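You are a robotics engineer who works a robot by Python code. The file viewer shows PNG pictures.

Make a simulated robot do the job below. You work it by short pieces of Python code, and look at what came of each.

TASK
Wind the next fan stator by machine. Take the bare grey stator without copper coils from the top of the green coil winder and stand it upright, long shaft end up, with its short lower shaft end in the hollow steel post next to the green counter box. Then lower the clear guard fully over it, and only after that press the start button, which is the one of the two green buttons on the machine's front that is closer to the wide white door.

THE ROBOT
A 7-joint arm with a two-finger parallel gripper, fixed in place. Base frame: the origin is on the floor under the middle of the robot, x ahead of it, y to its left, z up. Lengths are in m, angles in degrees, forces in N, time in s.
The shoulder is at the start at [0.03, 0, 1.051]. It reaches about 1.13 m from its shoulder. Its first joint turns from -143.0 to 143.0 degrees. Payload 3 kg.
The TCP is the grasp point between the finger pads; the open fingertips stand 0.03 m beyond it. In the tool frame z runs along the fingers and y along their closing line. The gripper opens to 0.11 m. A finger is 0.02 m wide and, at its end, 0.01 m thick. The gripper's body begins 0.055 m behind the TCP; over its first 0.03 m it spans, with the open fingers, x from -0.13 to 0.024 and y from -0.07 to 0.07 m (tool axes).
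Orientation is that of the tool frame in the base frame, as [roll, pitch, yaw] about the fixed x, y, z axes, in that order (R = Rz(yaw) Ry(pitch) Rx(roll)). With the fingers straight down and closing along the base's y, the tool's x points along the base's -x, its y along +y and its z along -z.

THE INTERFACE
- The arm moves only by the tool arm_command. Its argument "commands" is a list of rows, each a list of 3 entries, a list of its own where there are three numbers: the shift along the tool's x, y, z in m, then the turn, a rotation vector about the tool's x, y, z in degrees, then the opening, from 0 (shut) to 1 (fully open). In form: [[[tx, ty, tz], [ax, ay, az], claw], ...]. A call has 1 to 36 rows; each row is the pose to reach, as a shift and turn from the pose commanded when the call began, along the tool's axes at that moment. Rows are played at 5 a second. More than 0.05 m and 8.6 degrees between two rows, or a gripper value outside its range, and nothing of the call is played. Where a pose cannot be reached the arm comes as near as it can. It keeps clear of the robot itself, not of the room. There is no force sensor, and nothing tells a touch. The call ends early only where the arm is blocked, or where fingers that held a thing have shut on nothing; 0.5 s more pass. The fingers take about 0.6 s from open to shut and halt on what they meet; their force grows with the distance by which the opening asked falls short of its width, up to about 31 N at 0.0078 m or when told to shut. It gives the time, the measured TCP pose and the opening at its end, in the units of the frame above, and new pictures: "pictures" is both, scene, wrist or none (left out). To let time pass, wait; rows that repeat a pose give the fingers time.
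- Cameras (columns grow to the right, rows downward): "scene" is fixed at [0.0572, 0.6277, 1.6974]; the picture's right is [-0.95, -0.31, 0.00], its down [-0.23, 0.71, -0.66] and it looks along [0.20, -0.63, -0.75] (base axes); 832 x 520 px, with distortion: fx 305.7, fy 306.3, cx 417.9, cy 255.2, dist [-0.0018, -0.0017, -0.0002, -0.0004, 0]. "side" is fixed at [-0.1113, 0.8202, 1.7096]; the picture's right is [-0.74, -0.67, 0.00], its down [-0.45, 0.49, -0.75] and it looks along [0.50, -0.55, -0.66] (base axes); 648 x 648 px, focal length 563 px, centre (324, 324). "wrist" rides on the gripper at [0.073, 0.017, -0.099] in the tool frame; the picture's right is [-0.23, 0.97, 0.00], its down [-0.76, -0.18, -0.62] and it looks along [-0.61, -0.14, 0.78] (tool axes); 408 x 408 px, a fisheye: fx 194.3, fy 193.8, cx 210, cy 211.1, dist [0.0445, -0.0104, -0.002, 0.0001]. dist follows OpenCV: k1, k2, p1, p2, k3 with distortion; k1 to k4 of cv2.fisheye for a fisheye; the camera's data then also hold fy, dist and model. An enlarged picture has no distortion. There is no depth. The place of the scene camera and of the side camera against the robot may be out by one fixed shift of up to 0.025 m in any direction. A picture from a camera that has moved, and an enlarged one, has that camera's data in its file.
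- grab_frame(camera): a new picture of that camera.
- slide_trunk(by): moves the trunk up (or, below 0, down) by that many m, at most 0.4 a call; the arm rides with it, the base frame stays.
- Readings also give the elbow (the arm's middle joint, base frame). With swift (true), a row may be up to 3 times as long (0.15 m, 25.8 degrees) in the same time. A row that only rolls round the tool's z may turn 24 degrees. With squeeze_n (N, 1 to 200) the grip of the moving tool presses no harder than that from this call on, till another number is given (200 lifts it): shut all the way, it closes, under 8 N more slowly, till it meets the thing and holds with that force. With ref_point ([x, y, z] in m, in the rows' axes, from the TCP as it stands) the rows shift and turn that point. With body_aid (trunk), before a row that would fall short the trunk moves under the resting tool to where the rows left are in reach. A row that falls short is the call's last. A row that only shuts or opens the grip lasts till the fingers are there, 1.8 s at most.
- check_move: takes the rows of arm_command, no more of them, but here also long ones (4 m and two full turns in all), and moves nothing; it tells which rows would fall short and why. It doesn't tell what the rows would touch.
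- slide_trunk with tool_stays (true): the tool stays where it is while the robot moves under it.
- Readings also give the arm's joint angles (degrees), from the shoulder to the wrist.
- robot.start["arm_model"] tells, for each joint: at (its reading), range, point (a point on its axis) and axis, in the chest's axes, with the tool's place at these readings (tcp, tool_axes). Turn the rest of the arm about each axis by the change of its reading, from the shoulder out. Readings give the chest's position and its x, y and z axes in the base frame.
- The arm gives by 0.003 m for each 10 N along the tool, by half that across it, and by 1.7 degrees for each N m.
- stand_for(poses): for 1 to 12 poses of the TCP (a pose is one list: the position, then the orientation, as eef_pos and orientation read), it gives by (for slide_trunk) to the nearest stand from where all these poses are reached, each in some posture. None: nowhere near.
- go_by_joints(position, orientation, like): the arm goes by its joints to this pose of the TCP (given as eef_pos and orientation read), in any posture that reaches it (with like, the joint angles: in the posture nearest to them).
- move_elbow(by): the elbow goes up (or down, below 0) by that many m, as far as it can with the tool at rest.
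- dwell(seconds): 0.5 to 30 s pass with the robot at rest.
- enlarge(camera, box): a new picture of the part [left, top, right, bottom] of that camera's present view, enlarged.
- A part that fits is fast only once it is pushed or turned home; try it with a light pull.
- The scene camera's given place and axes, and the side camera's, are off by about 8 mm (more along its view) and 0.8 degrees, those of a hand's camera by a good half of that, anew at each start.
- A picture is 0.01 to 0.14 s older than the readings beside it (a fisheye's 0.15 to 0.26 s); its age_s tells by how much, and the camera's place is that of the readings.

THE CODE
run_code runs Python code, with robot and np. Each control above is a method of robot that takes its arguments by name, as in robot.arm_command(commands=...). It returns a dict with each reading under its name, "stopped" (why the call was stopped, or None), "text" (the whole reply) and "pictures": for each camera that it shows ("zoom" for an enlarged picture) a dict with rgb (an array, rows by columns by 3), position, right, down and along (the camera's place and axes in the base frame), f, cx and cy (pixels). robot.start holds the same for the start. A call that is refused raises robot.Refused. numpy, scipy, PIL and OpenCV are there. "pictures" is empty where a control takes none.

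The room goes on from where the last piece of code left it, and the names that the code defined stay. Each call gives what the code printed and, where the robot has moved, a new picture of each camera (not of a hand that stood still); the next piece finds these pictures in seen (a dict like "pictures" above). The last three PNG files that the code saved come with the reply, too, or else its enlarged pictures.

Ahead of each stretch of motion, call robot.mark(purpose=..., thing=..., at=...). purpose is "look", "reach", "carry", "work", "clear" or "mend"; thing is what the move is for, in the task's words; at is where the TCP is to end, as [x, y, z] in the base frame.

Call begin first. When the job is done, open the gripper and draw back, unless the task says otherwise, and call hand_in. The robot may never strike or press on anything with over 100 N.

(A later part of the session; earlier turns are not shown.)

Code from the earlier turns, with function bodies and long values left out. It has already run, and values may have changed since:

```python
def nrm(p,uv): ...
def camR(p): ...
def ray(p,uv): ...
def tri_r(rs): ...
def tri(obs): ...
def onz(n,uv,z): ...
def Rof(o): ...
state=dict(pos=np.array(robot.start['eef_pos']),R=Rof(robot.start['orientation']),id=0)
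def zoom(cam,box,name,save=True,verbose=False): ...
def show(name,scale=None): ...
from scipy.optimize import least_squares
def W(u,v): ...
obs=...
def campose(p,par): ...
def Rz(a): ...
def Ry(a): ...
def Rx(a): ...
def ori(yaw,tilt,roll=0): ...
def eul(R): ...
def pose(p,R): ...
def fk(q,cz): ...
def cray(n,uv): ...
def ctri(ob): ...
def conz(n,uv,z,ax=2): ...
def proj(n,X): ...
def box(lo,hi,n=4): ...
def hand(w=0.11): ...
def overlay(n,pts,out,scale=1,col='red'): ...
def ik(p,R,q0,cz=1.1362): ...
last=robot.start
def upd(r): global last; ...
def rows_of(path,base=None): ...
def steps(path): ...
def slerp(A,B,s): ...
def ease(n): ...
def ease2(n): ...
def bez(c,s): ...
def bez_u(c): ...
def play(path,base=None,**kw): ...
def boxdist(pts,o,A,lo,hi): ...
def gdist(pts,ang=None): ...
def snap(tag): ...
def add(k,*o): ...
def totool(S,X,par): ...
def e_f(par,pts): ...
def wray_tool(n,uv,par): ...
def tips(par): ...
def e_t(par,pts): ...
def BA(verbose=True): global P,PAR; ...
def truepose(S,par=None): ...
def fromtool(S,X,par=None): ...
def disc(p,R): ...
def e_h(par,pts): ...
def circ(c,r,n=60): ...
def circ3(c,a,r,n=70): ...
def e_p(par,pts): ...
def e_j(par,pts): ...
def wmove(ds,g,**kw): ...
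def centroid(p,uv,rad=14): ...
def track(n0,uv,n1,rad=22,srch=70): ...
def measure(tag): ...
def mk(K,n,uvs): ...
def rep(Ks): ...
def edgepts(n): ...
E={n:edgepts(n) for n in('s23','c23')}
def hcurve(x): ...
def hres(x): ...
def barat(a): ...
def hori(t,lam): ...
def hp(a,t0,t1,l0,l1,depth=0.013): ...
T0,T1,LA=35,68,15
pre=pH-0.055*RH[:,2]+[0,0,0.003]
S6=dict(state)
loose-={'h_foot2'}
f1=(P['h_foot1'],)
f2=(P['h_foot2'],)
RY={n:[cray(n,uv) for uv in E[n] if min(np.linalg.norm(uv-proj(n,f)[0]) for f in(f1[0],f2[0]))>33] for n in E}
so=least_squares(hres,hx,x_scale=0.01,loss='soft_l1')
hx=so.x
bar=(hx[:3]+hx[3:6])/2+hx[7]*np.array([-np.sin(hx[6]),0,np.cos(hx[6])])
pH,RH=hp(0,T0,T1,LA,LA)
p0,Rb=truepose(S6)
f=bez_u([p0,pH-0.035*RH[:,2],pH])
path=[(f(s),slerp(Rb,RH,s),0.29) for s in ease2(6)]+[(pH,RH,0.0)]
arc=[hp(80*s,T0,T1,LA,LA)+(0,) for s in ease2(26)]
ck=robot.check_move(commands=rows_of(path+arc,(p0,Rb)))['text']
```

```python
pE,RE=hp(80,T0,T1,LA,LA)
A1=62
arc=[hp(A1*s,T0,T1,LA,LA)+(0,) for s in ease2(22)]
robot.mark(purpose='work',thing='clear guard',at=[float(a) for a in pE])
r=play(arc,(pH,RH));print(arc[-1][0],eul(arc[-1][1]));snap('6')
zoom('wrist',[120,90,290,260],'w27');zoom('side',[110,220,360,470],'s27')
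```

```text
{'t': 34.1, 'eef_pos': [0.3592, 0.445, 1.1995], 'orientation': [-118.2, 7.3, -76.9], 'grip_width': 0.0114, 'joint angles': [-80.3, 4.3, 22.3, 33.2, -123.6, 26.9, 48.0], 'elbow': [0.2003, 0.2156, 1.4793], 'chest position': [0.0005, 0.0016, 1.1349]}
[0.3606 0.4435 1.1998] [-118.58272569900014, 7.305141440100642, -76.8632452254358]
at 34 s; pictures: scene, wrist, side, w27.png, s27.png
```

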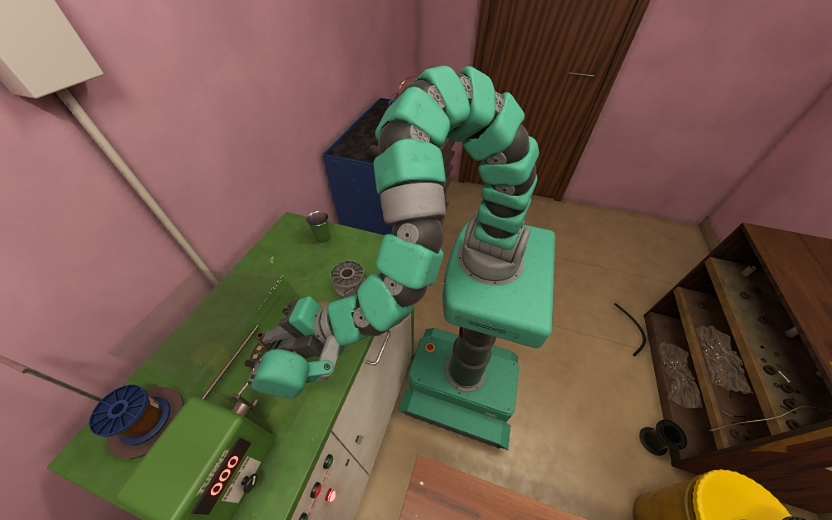

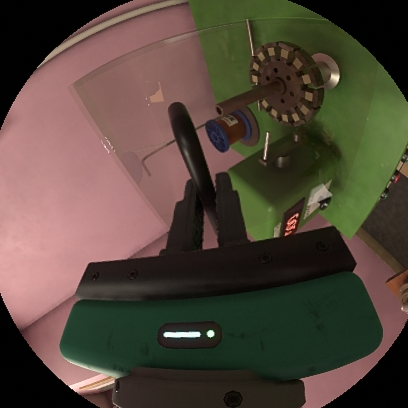

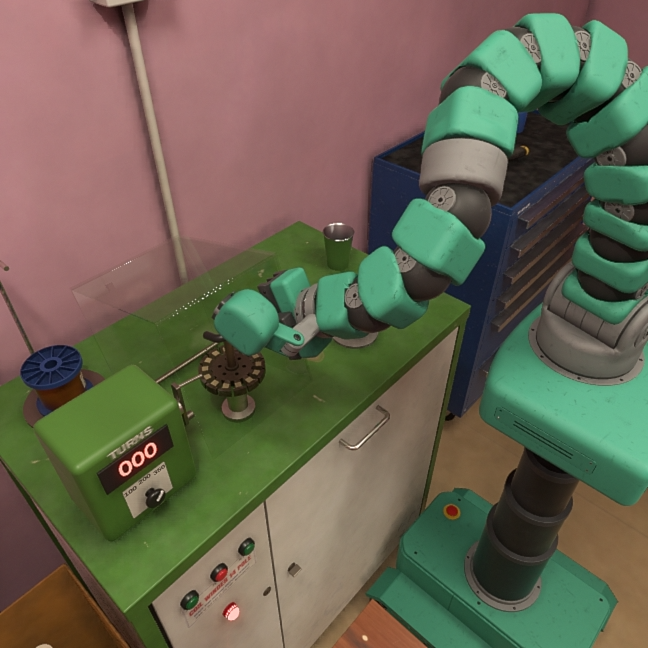

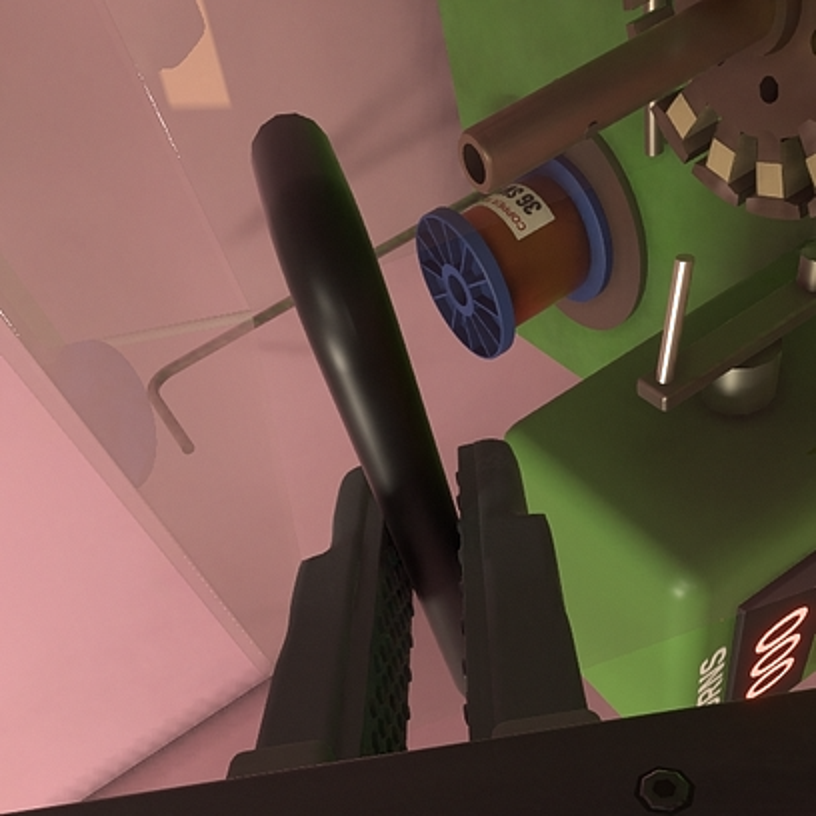

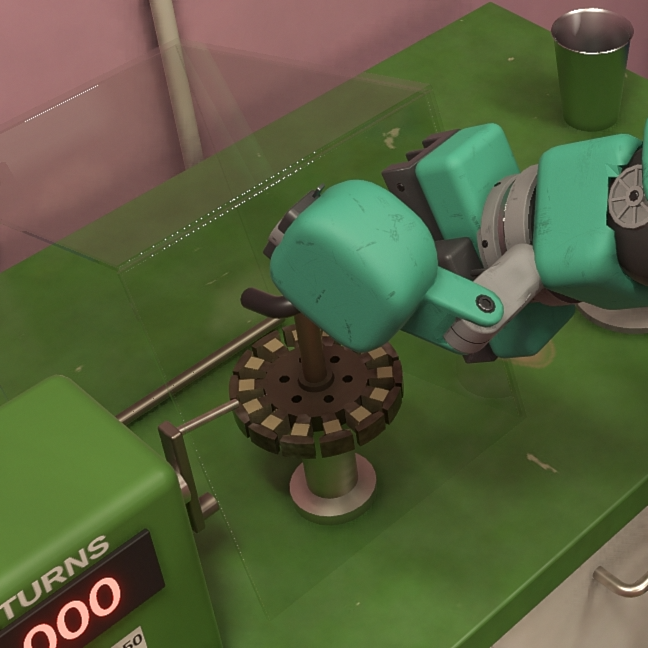

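```python
A2=80.4
base=hp(A1,T0,T1,LA,LA)
arc=[hp(A1+(A2-A1)*s,T0,T1,LA,LA)+(0,) for s in ease2(10)]
ck=robot.check_move(commands=rows_of(arc,base))['text'];print(ck)
if ck.startswith('every'):
    robot.mark(purpose='work',thing='clear guard',at=[float(a) for a in arc[-1][0]])
    r=play(arc,base);print(arc[-1][0],eul(arc[-1][1]));snap('7')
    zoom('wrist',[120,90,290,260],'w28');zoom('side',[130,270,370,510],'s28');zoom('wrist',[270,50,408,230],'w29')
```

```text
every row is in reach
{'t': 36.5, 'eef_pos': [0.2904, 0.4449, 1.1142], 'orientation': [-110.2, 5.6, -75.8], 'grip_width': 0.0117, 'joint angles': [-89.8, 9.0, 18.0, 35.5, -123.0, 31.0, 73.4], 'elbow': [0.1327, 0.3074, 1.4161], 'chest position': [0.0002, -0.0003, 1.1353]}
[0.287  0.4435 1.1079] [-111.15780185067491, 5.524066362481477, -76.03246757254442]
at 36 s; pictures: scene, wrist, side, w28.png, s28.png, w29.png
```

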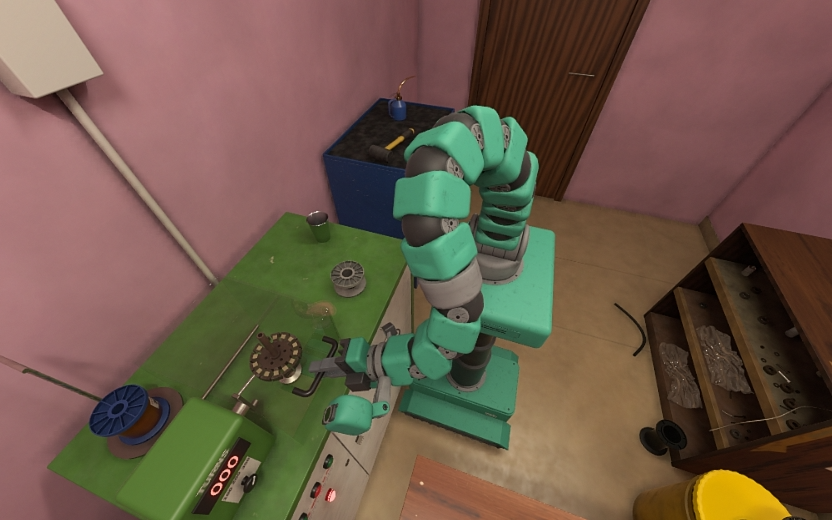

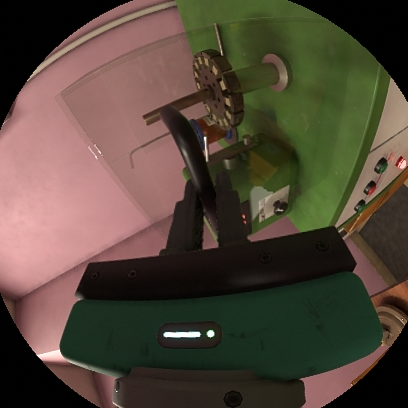

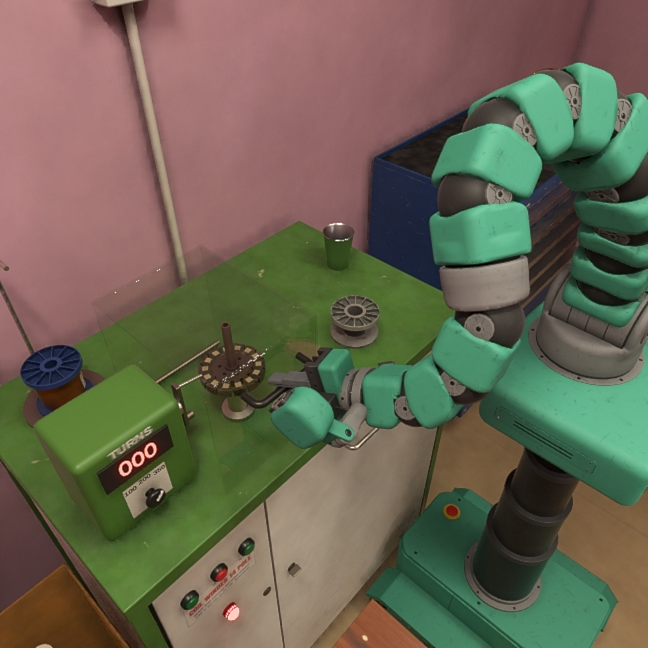

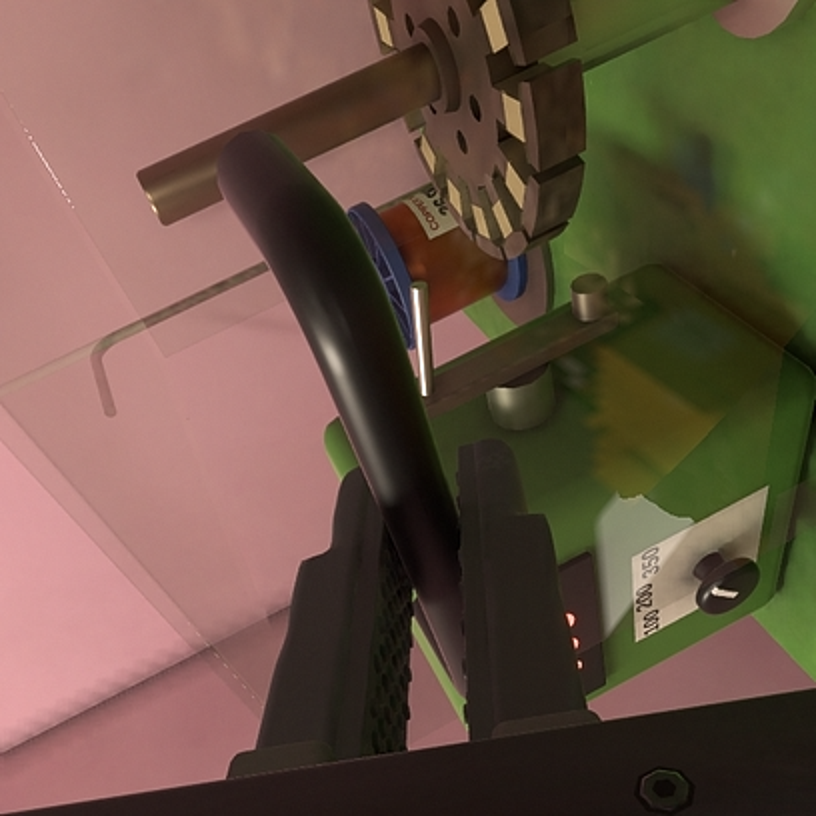

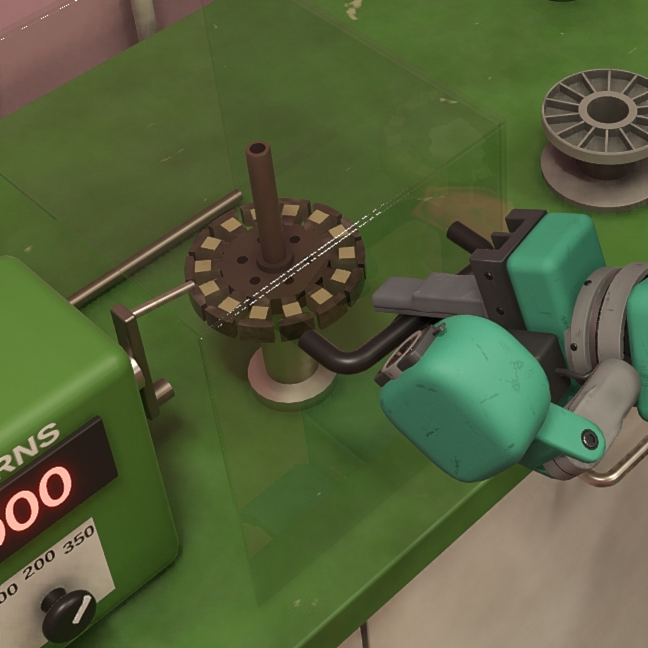

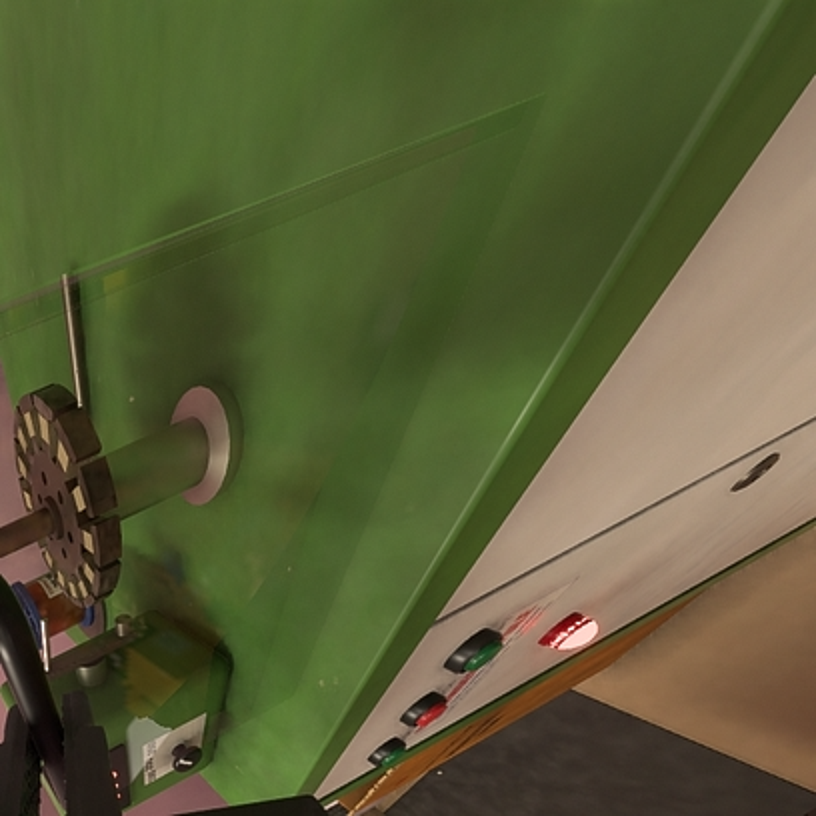

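```python
S7=dict(state)
zoom('wrist',[340,140,408,220],'w30');zoom('side',[70,225,350,505],'s30');zoom('scene',[150,255,380,470],'c30')
print('lower corner',ctri([('s28',(259,606)),('w29',W(296,693))]))
print('lower corners',conz('w29',W(545,96),0.3455,1),conz('s28',(259,606),0.563,1))
print('top front',conz('s28',(501,121),0.3465,1),'top back',conz('side7',(203,246),0.3465,1))
```

```text
lower corner (array([0.3343, 0.5609, 0.9191]), array([0.0002, 0.0002]))
lower corners [0.3115 0.3455 0.9609] [0.3304 0.563  0.9255]
top front [0.3362 0.3465 1.1581] top back [0.6093 0.3465 1.1599]
at 36 s; pictures: w30.png, s30.png, c30.png
```

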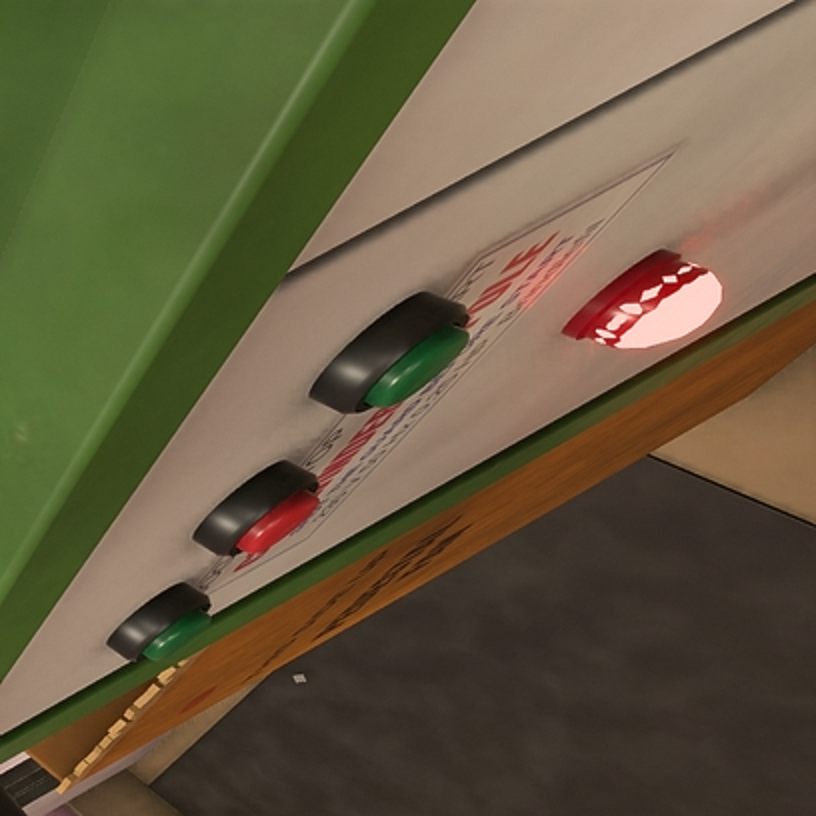

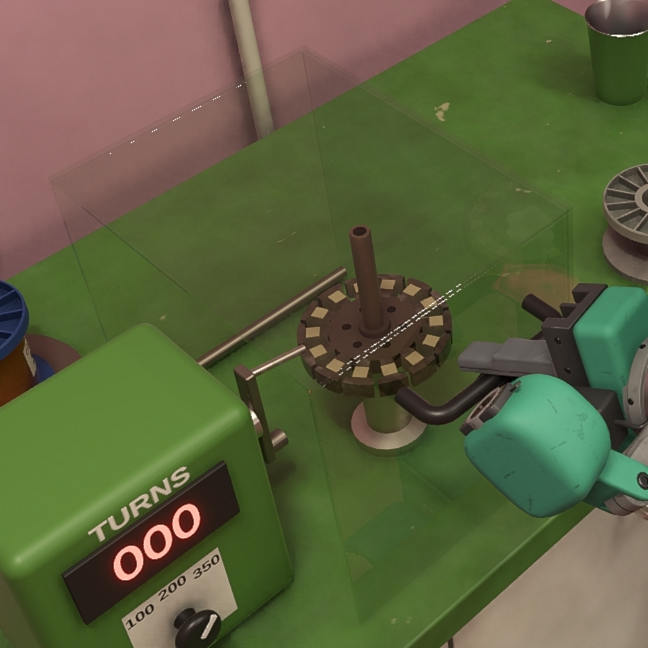

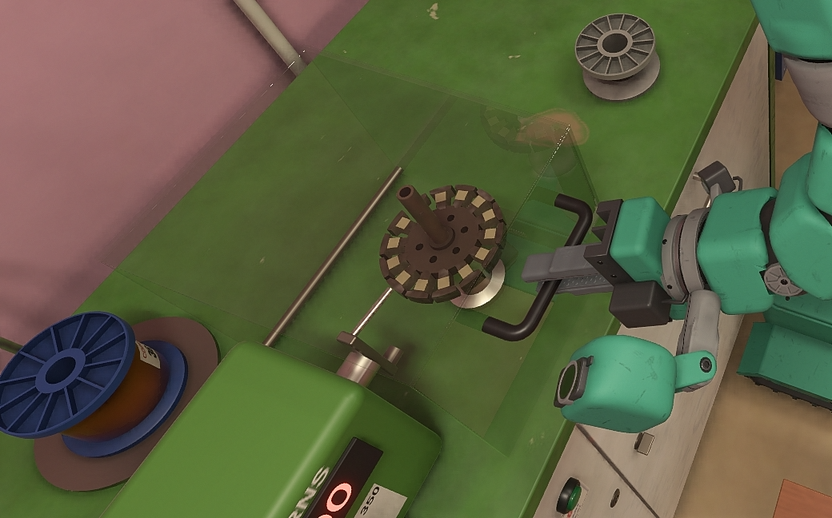

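```python
add('btn',('w30',W(424,372)));add('lab1',('w30',W(672,152)));add('key',('w29',W(755,472)));add('T1',('w29',W(289,570)));add('pin_end',('w28',W(419,284)))
BA(['btn','btn_red','lab1','bench_c','T8'])
baseE=hp(A2,T0,T1,LA,LA)
Rbn=hori(62,10)
cs=np.array([[sx*0.009,sy*0.008,0.03] for sx in(-1,1) for sy in(-1,1)]);lead=cs[np.argmax(cs@Rbn[0])];print('lead',lead,Rbn@lead)
touch=P['btn']+[0,-0.003,0.002]-Rbn@lead;preb=touch-[0.03,0,0];print(touch)
pR,RR=hp(79.4,T0,T1,LA,LA)
pout=pR-0.04*RR[:,2]+[0,0.02,0]
rel=[(pR,RR,0.0),(pR,RR,0.27)]+[(pR+(pout-pR)*s,slerp(RR,Rbn,0.15*s),0.27) for s in (0.3,0.7,1)]
f=bez_u([pout,pout+[-0.045,0.04,0.0],preb+[-0.03,-0.01,0.12],preb])
go=[(f(s),slerp(RR,Rbn,0.15+0.85*min(1,s*2)),0.27*float(np.clip(1-(s-0.1)*2,0,1))) for s in ease2(15)]
print(robot.check_move(commands=rows_of(rel+go+[(touch+[0.01,0,0],Rbn,0)],baseE))['text'])
I=np.eye(3);o=np.zeros(3);qq=np.array(last['joint angles'])
for p,R,g in rel+go+[(touch+[0.005,0,0],Rbn,0)]:
    Hh=hand(g*0.11)@R.T+p;qq,e=ik(p,R,qq)
    print(p,'handle',round(boxdist(Hh,o,I,(0.296,0.385,1.103),(0.335,0.51,1.115)),3),'table',round(boxdist(Hh,o,I,(0.296,-.1,0.88),(0.83,0.8,0.916)),3),'front(body)',round(0.285-Hh[128:,0].max(),3),'bench',round(boxdist(Hh,o,I,(-1,0.478,0.7),(0.093,1.2,0.777)),3),qq.round(0),fk(qq,1.135)[2][3].round(2))
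```

```text
big pin_end w22 [-0.3477  1.6169]
  big btn s4 [1.6964 1.0967]
cost 88.46956204562858
scene [-0.0001 -0.005   0.003 ] [-0.3275  0.2227  0.351 ]
side [-0.0009  0.0023 -0.0015] [ 0.0793 -0.3192  0.3312]
w [ 0.0045  0.0009 -0.0033] [0.0239 0.0291 0.1446]
common [-0.0042 -0.0101  0.0057]
pose 0 [-0.0002 -0.      0.0001] [0.0645 0.2029 0.0605]
pose 1 [ 0.0009  0.0002 -0.0006] [0.0883 0.02   0.065 ]
pose 2 [-0.0012  0.0003  0.0031] [-0.1756  0.0095 -0.0652]
pose 4 [ 0.0005  0.0004 -0.0012] [-0.1277  0.1432 -0.0523]
pose 5 [-0.0003 -0.0004 -0.0004] [ 0.0122 -0.1893  0.0629]
pose 6 [-0.0004 -0.0004 -0.0001] [ 0.0472 -0.1683 -0.0007]
pose 9 [-0.0001 -0.0007 -0.0002] [ 0.1547  0.0444 -0.2263]
pose 11 [0.0007 0.0003 0.0013] [ 0.0077 -0.0304  0.0697]
pose 14 [ 0.      0.0004 -0.0007] [ 0.0744  0.1854 -0.0848]
btn [0.2896 0.5644 0.8039]
btn_red [0.2894 0.6236 0.8043]
lab1 [0.3025 0.5485 0.717 ]
bench_c [0.0928 0.4783 0.7772]
T8 [0.3209 0.5435 0.917 ]
lead [ 0.009 -0.008  0.03 ] [ 0.0312 -0.0037 -0.0075]
[0.2583 0.565  0.8135]
every row is in reach
[0.2903 0.4435 1.1134] handle 0.0 table 0.168 front(body) 0.012 bench 0.317 [-107.   17.   23.   33. -124.   32.   88.] [0.12 0.36 1.42]
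[0.2903 0.4435 1.1134] handle 0.0 table 0.158 front(body) 0.012 bench 0.317 [-107.   17.   23.   33. -124.   32.   88.] [0.12 0.36 1.42]
[0.2795 0.4464 1.1178] handle 0.004 table 0.162 front(body) 0.022 bench 0.318 [-108.   16.   23.   32. -122.   32.   87.] [0.11 0.36 1.42]
[0.2652 0.4502 1.1237] handle 0.009 table 0.168 front(body) 0.036 bench 0.319 [-111.   16.   23.   32. -119.   32.   86.] [0.09 0.36 1.43]
[0.2545 0.4531 1.1281] handle 0.016 table 0.174 front(body) 0.047 bench 0.32 [-113.   16.   23.   32. -117.   32.   85.] [0.08 0.36 1.43]
[0.2492 0.4581 1.1271] handle 0.018 table 0.174 front(body) 0.052 bench 0.318 [-114.   16.   23.   31. -116.   31.   84.] [0.08 0.36 1.43]
[0.2405 0.4675 1.1209] handle 0.022 table 0.169 front(body) 0.06 bench 0.31 [-116.   16.   23.   30. -115.   31.   82.] [0.06 0.37 1.43]
[0.2317 0.479  1.107 ] handle 0.024 table 0.159 front(body) 0.068 bench 0.295 [-118.   17.   23.   29. -113.   30.   80.] [0.05 0.37 1.41]
[0.2243 0.4911 1.0865] handle 0.032 table 0.143 front(body) 0.075 bench 0.274 [-121.   18.   24.   27. -112.   29.   78.] [0.03 0.38 1.39]
[0.2187 0.5031 1.0611] handle 0.051 table 0.124 front(body) 0.08 bench 0.248 [-124.   20.   24.   25. -109.   27.   75.] [0.01 0.39 1.36]
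[0.2147 0.5145 1.0321] handle 0.078 table 0.104 front(body) 0.083 bench 0.22 [-126.   22.   23.   22. -104.   25.   72.] [-0.02  0.39  1.33]
[0.2124 0.5252 1.001 ] handle 0.097 table 0.084 front(body) 0.084 bench 0.19 [-126.   24.   21.   20.  -96.   23.   66.] [-0.04  0.4   1.29]
[0.2116 0.5349 0.9689] handle 0.107 table 0.068 front(body) 0.085 bench 0.159 [-123.   27.   17.   17.  -88.   22.   61.] [-0.06  0.4   1.25]
[0.2122 0.5433 0.9371] handle 0.125 table 0.053 front(body) 0.084 bench 0.129 [-120.   29.   13.   15.  -81.   21.   56.] [-0.06  0.4   1.21]
[0.214  0.5504 0.9066] handle 0.145 table 0.047 front(body) 0.082 bench 0.101 [-115.   31.   10.   12.  -75.   22.   51.] [-0.06  0.4   1.17]
[0.2167 0.556  0.8786] handle 0.167 table 0.045 front(body) 0.08 bench 0.078 [-111.   32.    7.   10.  -71.   22.   47.] [-0.05  0.39  1.14]
[0.2201 0.5601 0.8542] handle 0.186 table 0.049 front(body) 0.076 bench 0.058 [-105.   34.    3.    7.  -69.   23.   42.] [-0.04  0.38  1.11]
[0.2237 0.5628 0.8345] handle 0.202 table 0.06 front(body) 0.073 bench 0.042 [-100.   35.    0.    5.  -68.   24.   37.] [-0.03  0.37  1.08]
[0.2266 0.5644 0.8206] handle 0.213 table 0.07 front(body) 0.07 bench 0.031 [-89.  37.  -5.   2. -69.  26.  30.] [-0.01  0.35  1.05]
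[0.2283 0.565  0.8135] handle 0.218 table 0.075 front(body) 0.068 bench 0.026 [-89.  37.  -6.   2. -70.  26.  31.] [-0.01  0.35  1.05]
[0.2633 0.565  0.8135] handle 0.202 table 0.044 front(body) 0.033 bench 0.052 [-85.  37.  -6.   2. -71.  25.  30.] [0.01 0.35 1.05]
at 36 s; pictures: scene, wrist, side
```

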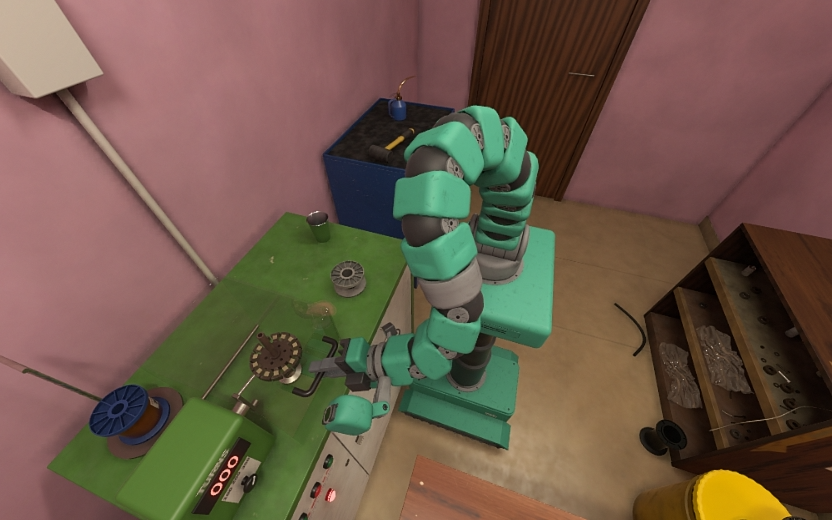

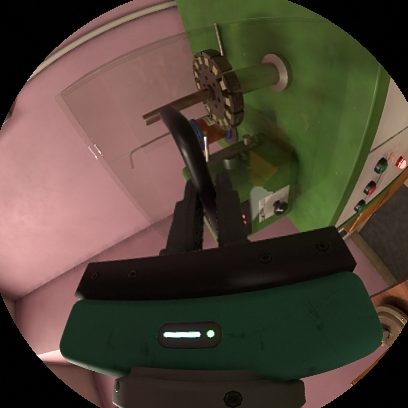

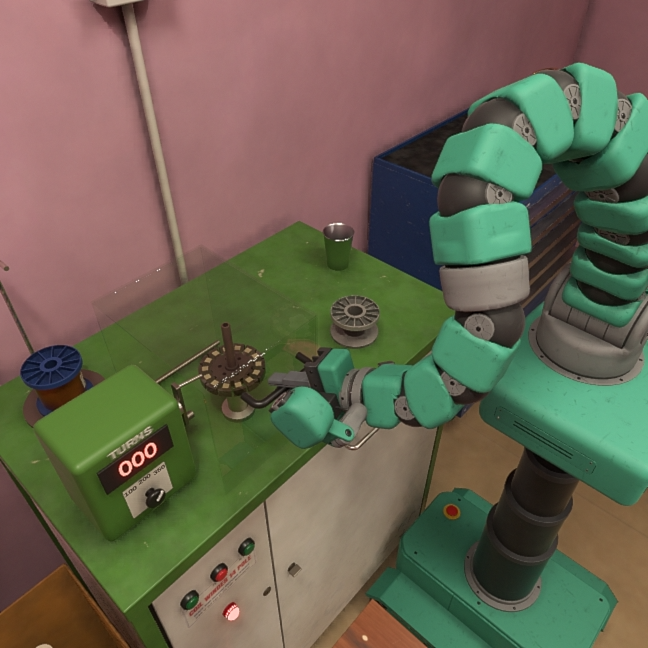

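```python
Rbn=hori(58,10)
lead=cs[np.argmax(cs@Rbn[0])]
touch=P['btn']+[0,-0.003,0.002]-Rbn@lead;preb=touch-[0.024,0,0]
rel=[(pR,RR,0.0),(pR,RR,0.27)]+[(pR+(pout-pR)*s,slerp(RR,Rbn,0.15*s),0.27) for s in (0.3,0.7,1)]
f=bez_u([pout,pout+[-0.04,0.04,0.0],preb+[-0.025,-0.01,0.12],preb])
go=[(f(s),slerp(RR,Rbn,0.15+0.85*min(1,s*2)),0.27*float(np.clip(1-(s-0.1)*2,0,1))) for s in ease2(15)]
ck=robot.check_move(commands=rows_of(rel+go+[(touch+[0.01,0,0],Rbn,0)],baseE))['text'];print(ck)
cl=[(boxdist(hand(g*0.11)@R.T+p,o,I,(0.296,0.385,1.103),(0.335,0.51,1.115)),boxdist(hand(g*0.11)@R.T+p,o,I,(0.296,-.1,0.88),(0.83,0.8,0.916)),boxdist(hand(g*0.11)@R.T+p,o,I,(-1,0.478,0.7),(0.093,1.2,0.777))) for p,R,g in go]
print(np.min(cl,0))
if ck.startswith('every') and np.min(cl)>0.012:
    robot.mark(purpose='clear',thing='clear guard',at=[float(a) for a in pout])
    r=play(rel,baseE)
    if not r['stopped'] and np.linalg.norm(state['pos']-pout)<0.006:
        robot.mark(purpose='reach',thing='start button',at=[float(a) for a in touch])
        r=play(go,rel[-1][:2]);print(preb,eul(Rbn))
    snap('8')
    zoom('wrist',[150,110,270,230],'w31');zoom('side',[195,490,325,620],'s31');zoom('side',[70,225,350,505],'s32')
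```

```text
every row is in reach
[0.0172 0.0367 0.038 ]
{'t': 38.1, 'eef_pos': [0.252, 0.4531, 1.1253], 'orientation': [-112.6, 5.3, -77.0], 'grip_width': 0.0298, 'joint angles': [-96.5, 8.0, 20.0, 34.5, -117.1, 31.5, 69.3], 'elbow': [0.1112, 0.3047, 1.4299], 'chest position': [-0.0003, -0.0001, 1.135]}
{'t': 41.5, 'eef_pos': [0.2351, 0.5627, 0.8131], 'orientation': [-121.2, 5.1, -81.5], 'grip_width': 0.0001, 'joint angles': [-116.3, 26.7, 21.6, 20.4, -108.6, 19.6, 75.7], 'elbow': [0.0085, 0.4541, 1.1651], 'chest position': [-0.0004, 0.0002, 1.1354]}
[0.235  0.565  0.8156] [-121.60715178711143, 5.2797989674425665, -81.49536191374759]
at 41 s; pictures: scene, wrist, side, w31.png, s31.png, s32.png
```

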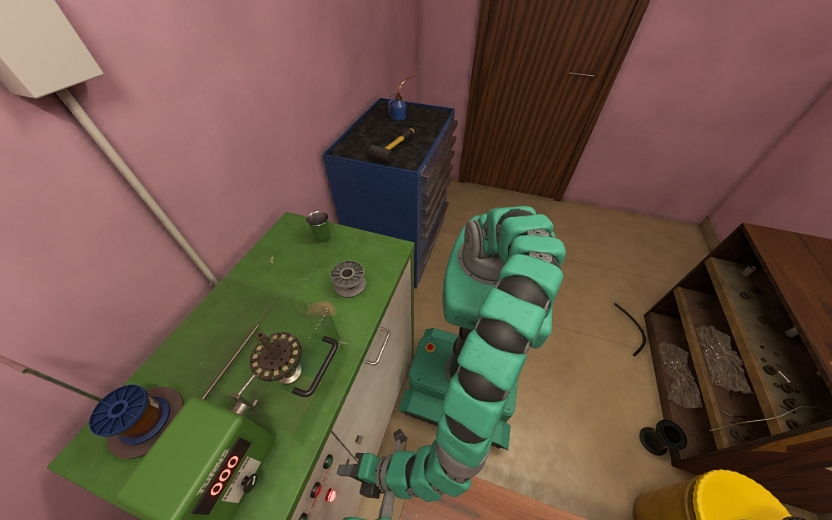

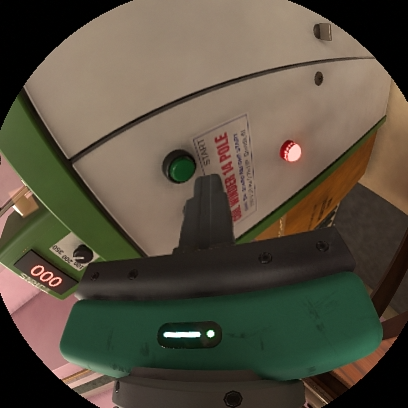

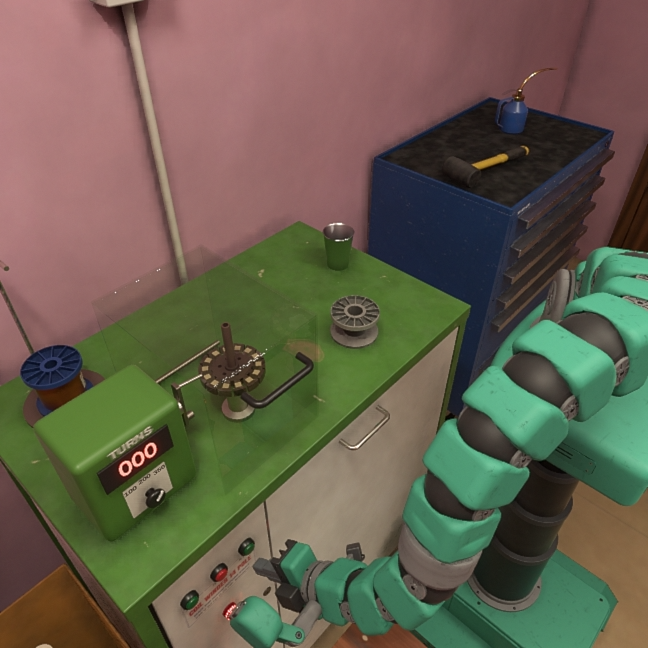

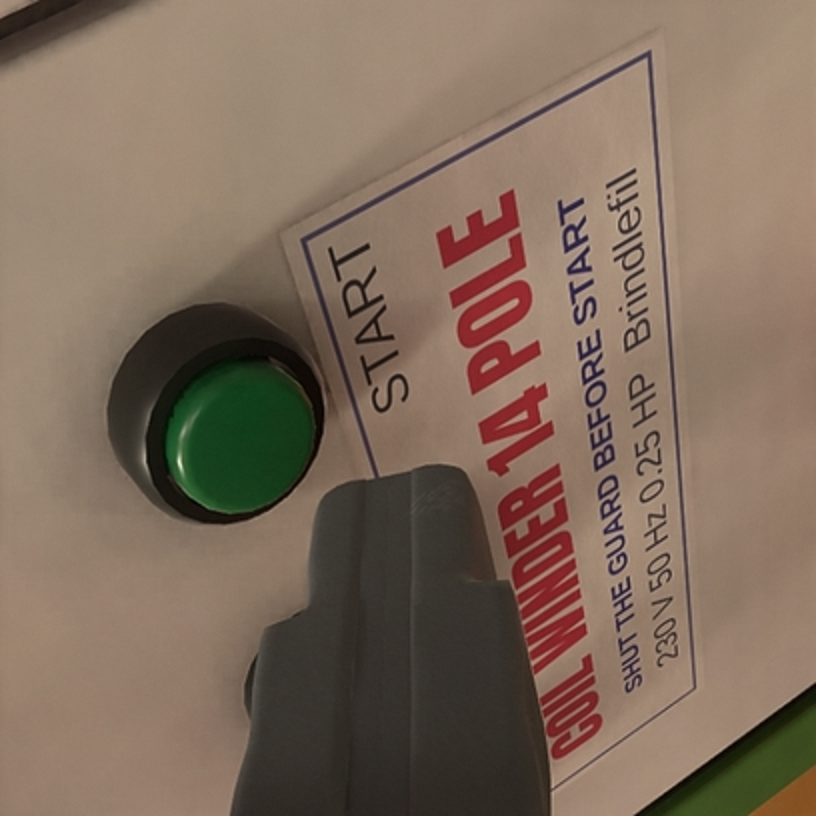

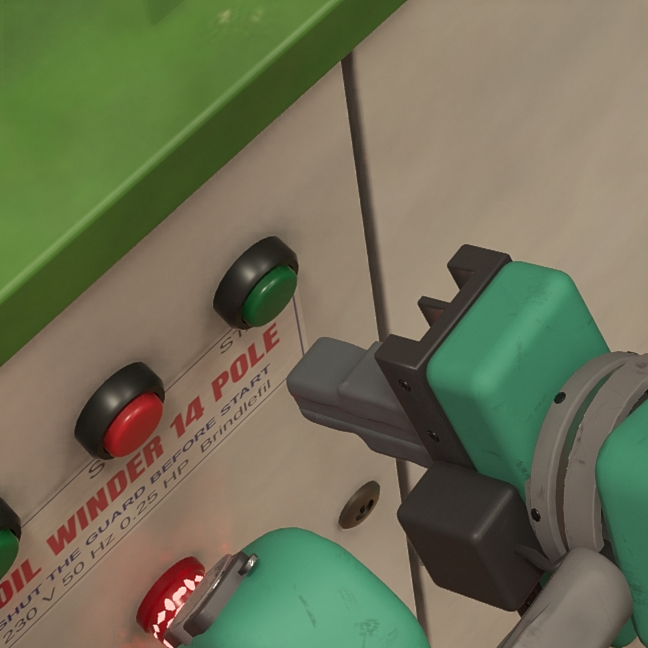

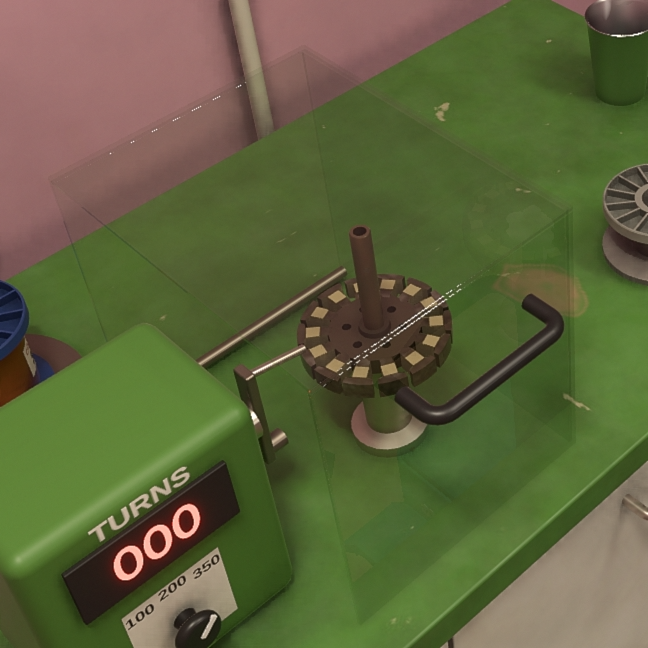

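```python
S8=dict(state)
add('btn',('w31',W(247,443)));add('lab1',('w31',W(651,52)));add('ring1',('s31',(536,515)));add('ring2',('s31',(559,397.5)));add('key',('wrist8',(319,78.5)))
loose.add('btn')
BA(['btn','lab1'])
p0,Rb=truepose(S8)
print('lead to button',P['btn']-(p0+Rb@lead))
for uv in((327,493),(345,482),(460,470),(400,473)):
    oo,d=wray_tool('w31',W(*uv),PAR);print(oo+d*(0.009-oo[0])/d[0])
print([np.linalg.norm(conz('w31',W(*uv),P['btn'][0]+0.001,0)-P['btn']) for uv in((316,430),(230,512),(172,455))])
overlay('s31',np.array([p0+Rb@lead+[d,0,0] for d in np.arange(0,0.026,0.004)]),'o1.png')
```

```text
big pin_end w3 [-0.0288 -1.3786]
  big pin_end w22 [-0.3361  1.5712]
  big btn w30 [-0.4963 -7.3512]
  big btn w31 [2.1562 6.0027]
  big key wrist8 [-1.7718 -1.1602]
  big lab1 s4 [ 0.3284 -3.0558]
  big ring2 s8 [0.3614 3.1246]
  big ring2 s10 [0.0201 2.4781]
  big ring2 s11 [-0.8818  1.8698]
  big ring2 c22 [-0.5944 -2.0934]
  big ring2 s22 [-0.7793  2.3739]
  big ring2 c25 [-3.2789 -0.6893]
  big ring2 s31 [43.5042 58.0386]
cost 452.2375302967472
scene [ 0.0004 -0.0051  0.0036] [-0.361   0.2993  0.4499]
side [-0.0014  0.0024 -0.0021] [ 0.018  -0.3172  0.4159]
w [ 0.0042  0.0006 -0.0031] [-0.0335 -0.0138  0.0179]
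common [-0.0038 -0.0103  0.0055]
pose 0 [ 0.0003 -0.0004  0.0006] [-0.0092  0.2909  0.0166]
pose 1 [ 0.0012  0.0004 -0.0003] [0.11   0.1907 0.0513]
pose 2 [-0.0009  0.0006  0.0033] [-0.1492  0.2937 -0.0715]
pose 4 [-0.      0.     -0.0011] [-0.1076  0.1017 -0.0643]
pose 5 [-0.001  -0.0008 -0.0001] [-0.0274 -0.2698  0.002 ]
pose 6 [-0.0011 -0.0008  0.0002] [-0.0023 -0.2485 -0.0528]
pose 9 [-0.0008 -0.0011  0.0001] [ 0.1054 -0.0402 -0.3172]
pose 11 [0.0002 0.0002 0.0006] [ 0.2066 -0.2341  0.0375]
pose 14 [ 0.      0.     -0.0004] [ 0.3088  0.2156 -0.09  ]
pose 16 [ 0.0156  0.0038 -0.002 ] [-0.5648  3.4998  2.5911]
btn [0.2915 0.5627 0.8031]
lab1 [0.3014 0.5479 0.7206]
lead to button [ 0.0106 -0.0014  0.0033]
[ 0.009  -0.007   0.0277]
[ 0.009  -0.0047  0.0296]
[0.009  0.0097 0.0265]
[0.009  0.0023 0.0289]
[np.float64(0.010715515653705212), np.float64(0.008639661298227188), np.float64(0.010999727400742397)]
at 41 s; pictures: o1.png
```

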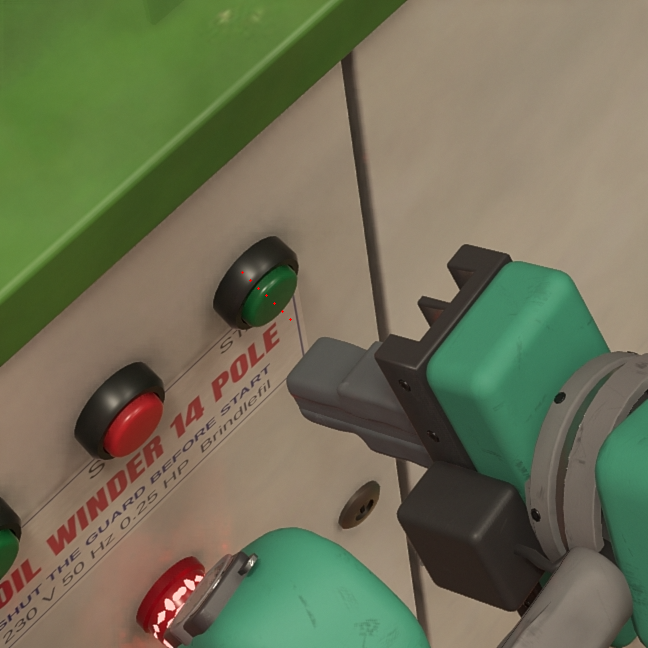

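```python
obs['ring1'].pop();obs['ring2'].pop();PAR['poses'][16]=np.zeros(6)
BA(['btn','lab1'])
p0,Rb=truepose(S8)
lead=np.array([0.009,-0.0055,0.029])
print('lead to button',P['btn']-(p0+Rb@lead))
overlay('s31',np.array([p0+Rb@lead+[d,0,0] for d in np.arange(0,0.026,0.004)]),'o1.png')
overlay('w31',np.array([p0+Rb@lead+[d,0,0] for d in np.arange(0,0.026,0.004)]),'o2.png',2)
```

```text
big pin_end w22 [-0.3285  1.5874]
cost 84.3482565122381
scene [-0.0002 -0.0049  0.003 ] [-0.3568  0.2556  0.3303]
side [-0.0008  0.0023 -0.0015] [ 0.0556 -0.285   0.3078]
w [ 0.0046  0.001  -0.0035] [0.0608 0.0235 0.1492]
common [-0.0038 -0.0098  0.0057]
pose 0 [0.     0.0002 0.0001] [0.0762 0.2412 0.0455]
pose 1 [ 0.0009  0.0001 -0.0006] [0.0909 0.0413 0.0742]
pose 2 [-0.0013  0.0001  0.003 ] [-0.1708  0.0155 -0.0546]
pose 4 [ 0.0005  0.0004 -0.0012] [-0.1311  0.1699 -0.0514]
pose 5 [-0.0003 -0.0004 -0.0004] [ 0.0024 -0.1727  0.0746]
pose 6 [-0.0004 -0.0004 -0.0001] [ 0.0379 -0.1511  0.0109]
pose 9 [-0.0001 -0.0007 -0.0002] [ 0.1551  0.057  -0.2145]
pose 11 [0.0007 0.0004 0.0012] [-0.0095 -0.0102  0.0621]
pose 14 [-0.0005  0.     -0.0006] [ 0.081   0.177  -0.0024]
pose 16 [0.0004 0.0003 0.0001] [ 0.056  -0.1219  0.0266]
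btn [0.2892 0.5639 0.8041]
lab1 [0.302  0.5482 0.7168]
lead to button [0.0251 0.0047 0.002 ]
at 41 s; pictures: o1.png, o2.png
```

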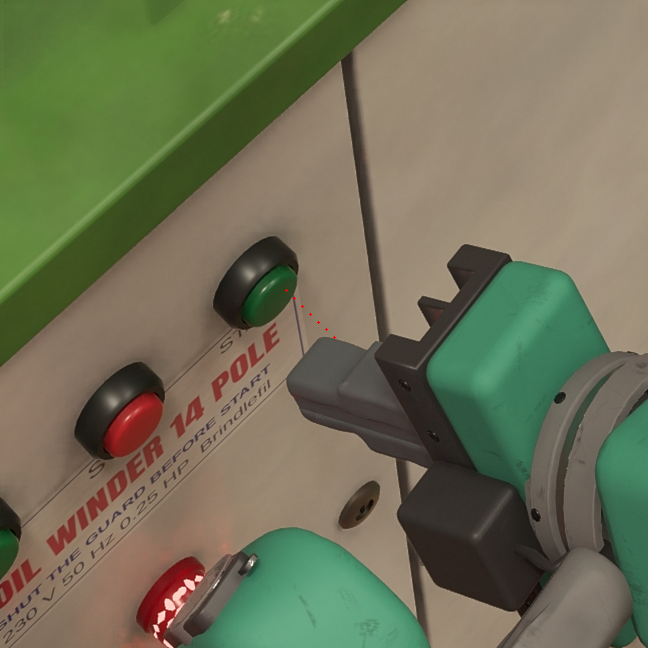

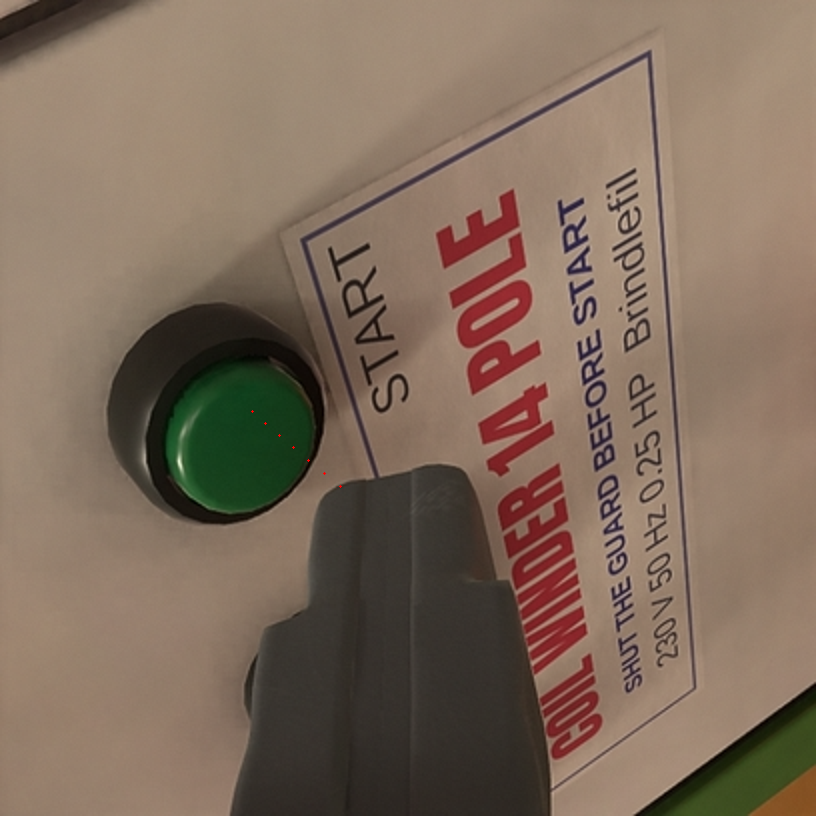

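```python
robot.mark(purpose='work',thing='start button',at=[float(a) for a in p0+[0.034,-0.001,0.004]])
r=wmove([(0.005,-0.0005,0.002),(0.014,-0.001,0.004),(0.022,-0.001,0.004),(0.027,-0.001,0.004),(0.031,-0.001,0.004),(0.034,-0.001,0.004)],0)
zoom('wrist',[150,110,270,230],'w33');zoom('side',[195,490,325,620],'s33');zoom('side',[70,225,350,505],'s34')
```

```text
{'t': 42.8, 'eef_pos': [0.2605, 0.5638, 0.8182], 'orientation': [-121.6, 5.1, -81.3], 'grip_width': 0.0001, 'joint angles': [-115.8, 26.3, 24.1, 20.3, -113.3, 19.3, 74.4], 'elbow': [0.0355, 0.4449, 1.1677], 'chest position': [-0.0011, -0.0003, 1.1347]}
at 43 s; pictures: scene, wrist, side, w33.png, s33.png, s34.png
```

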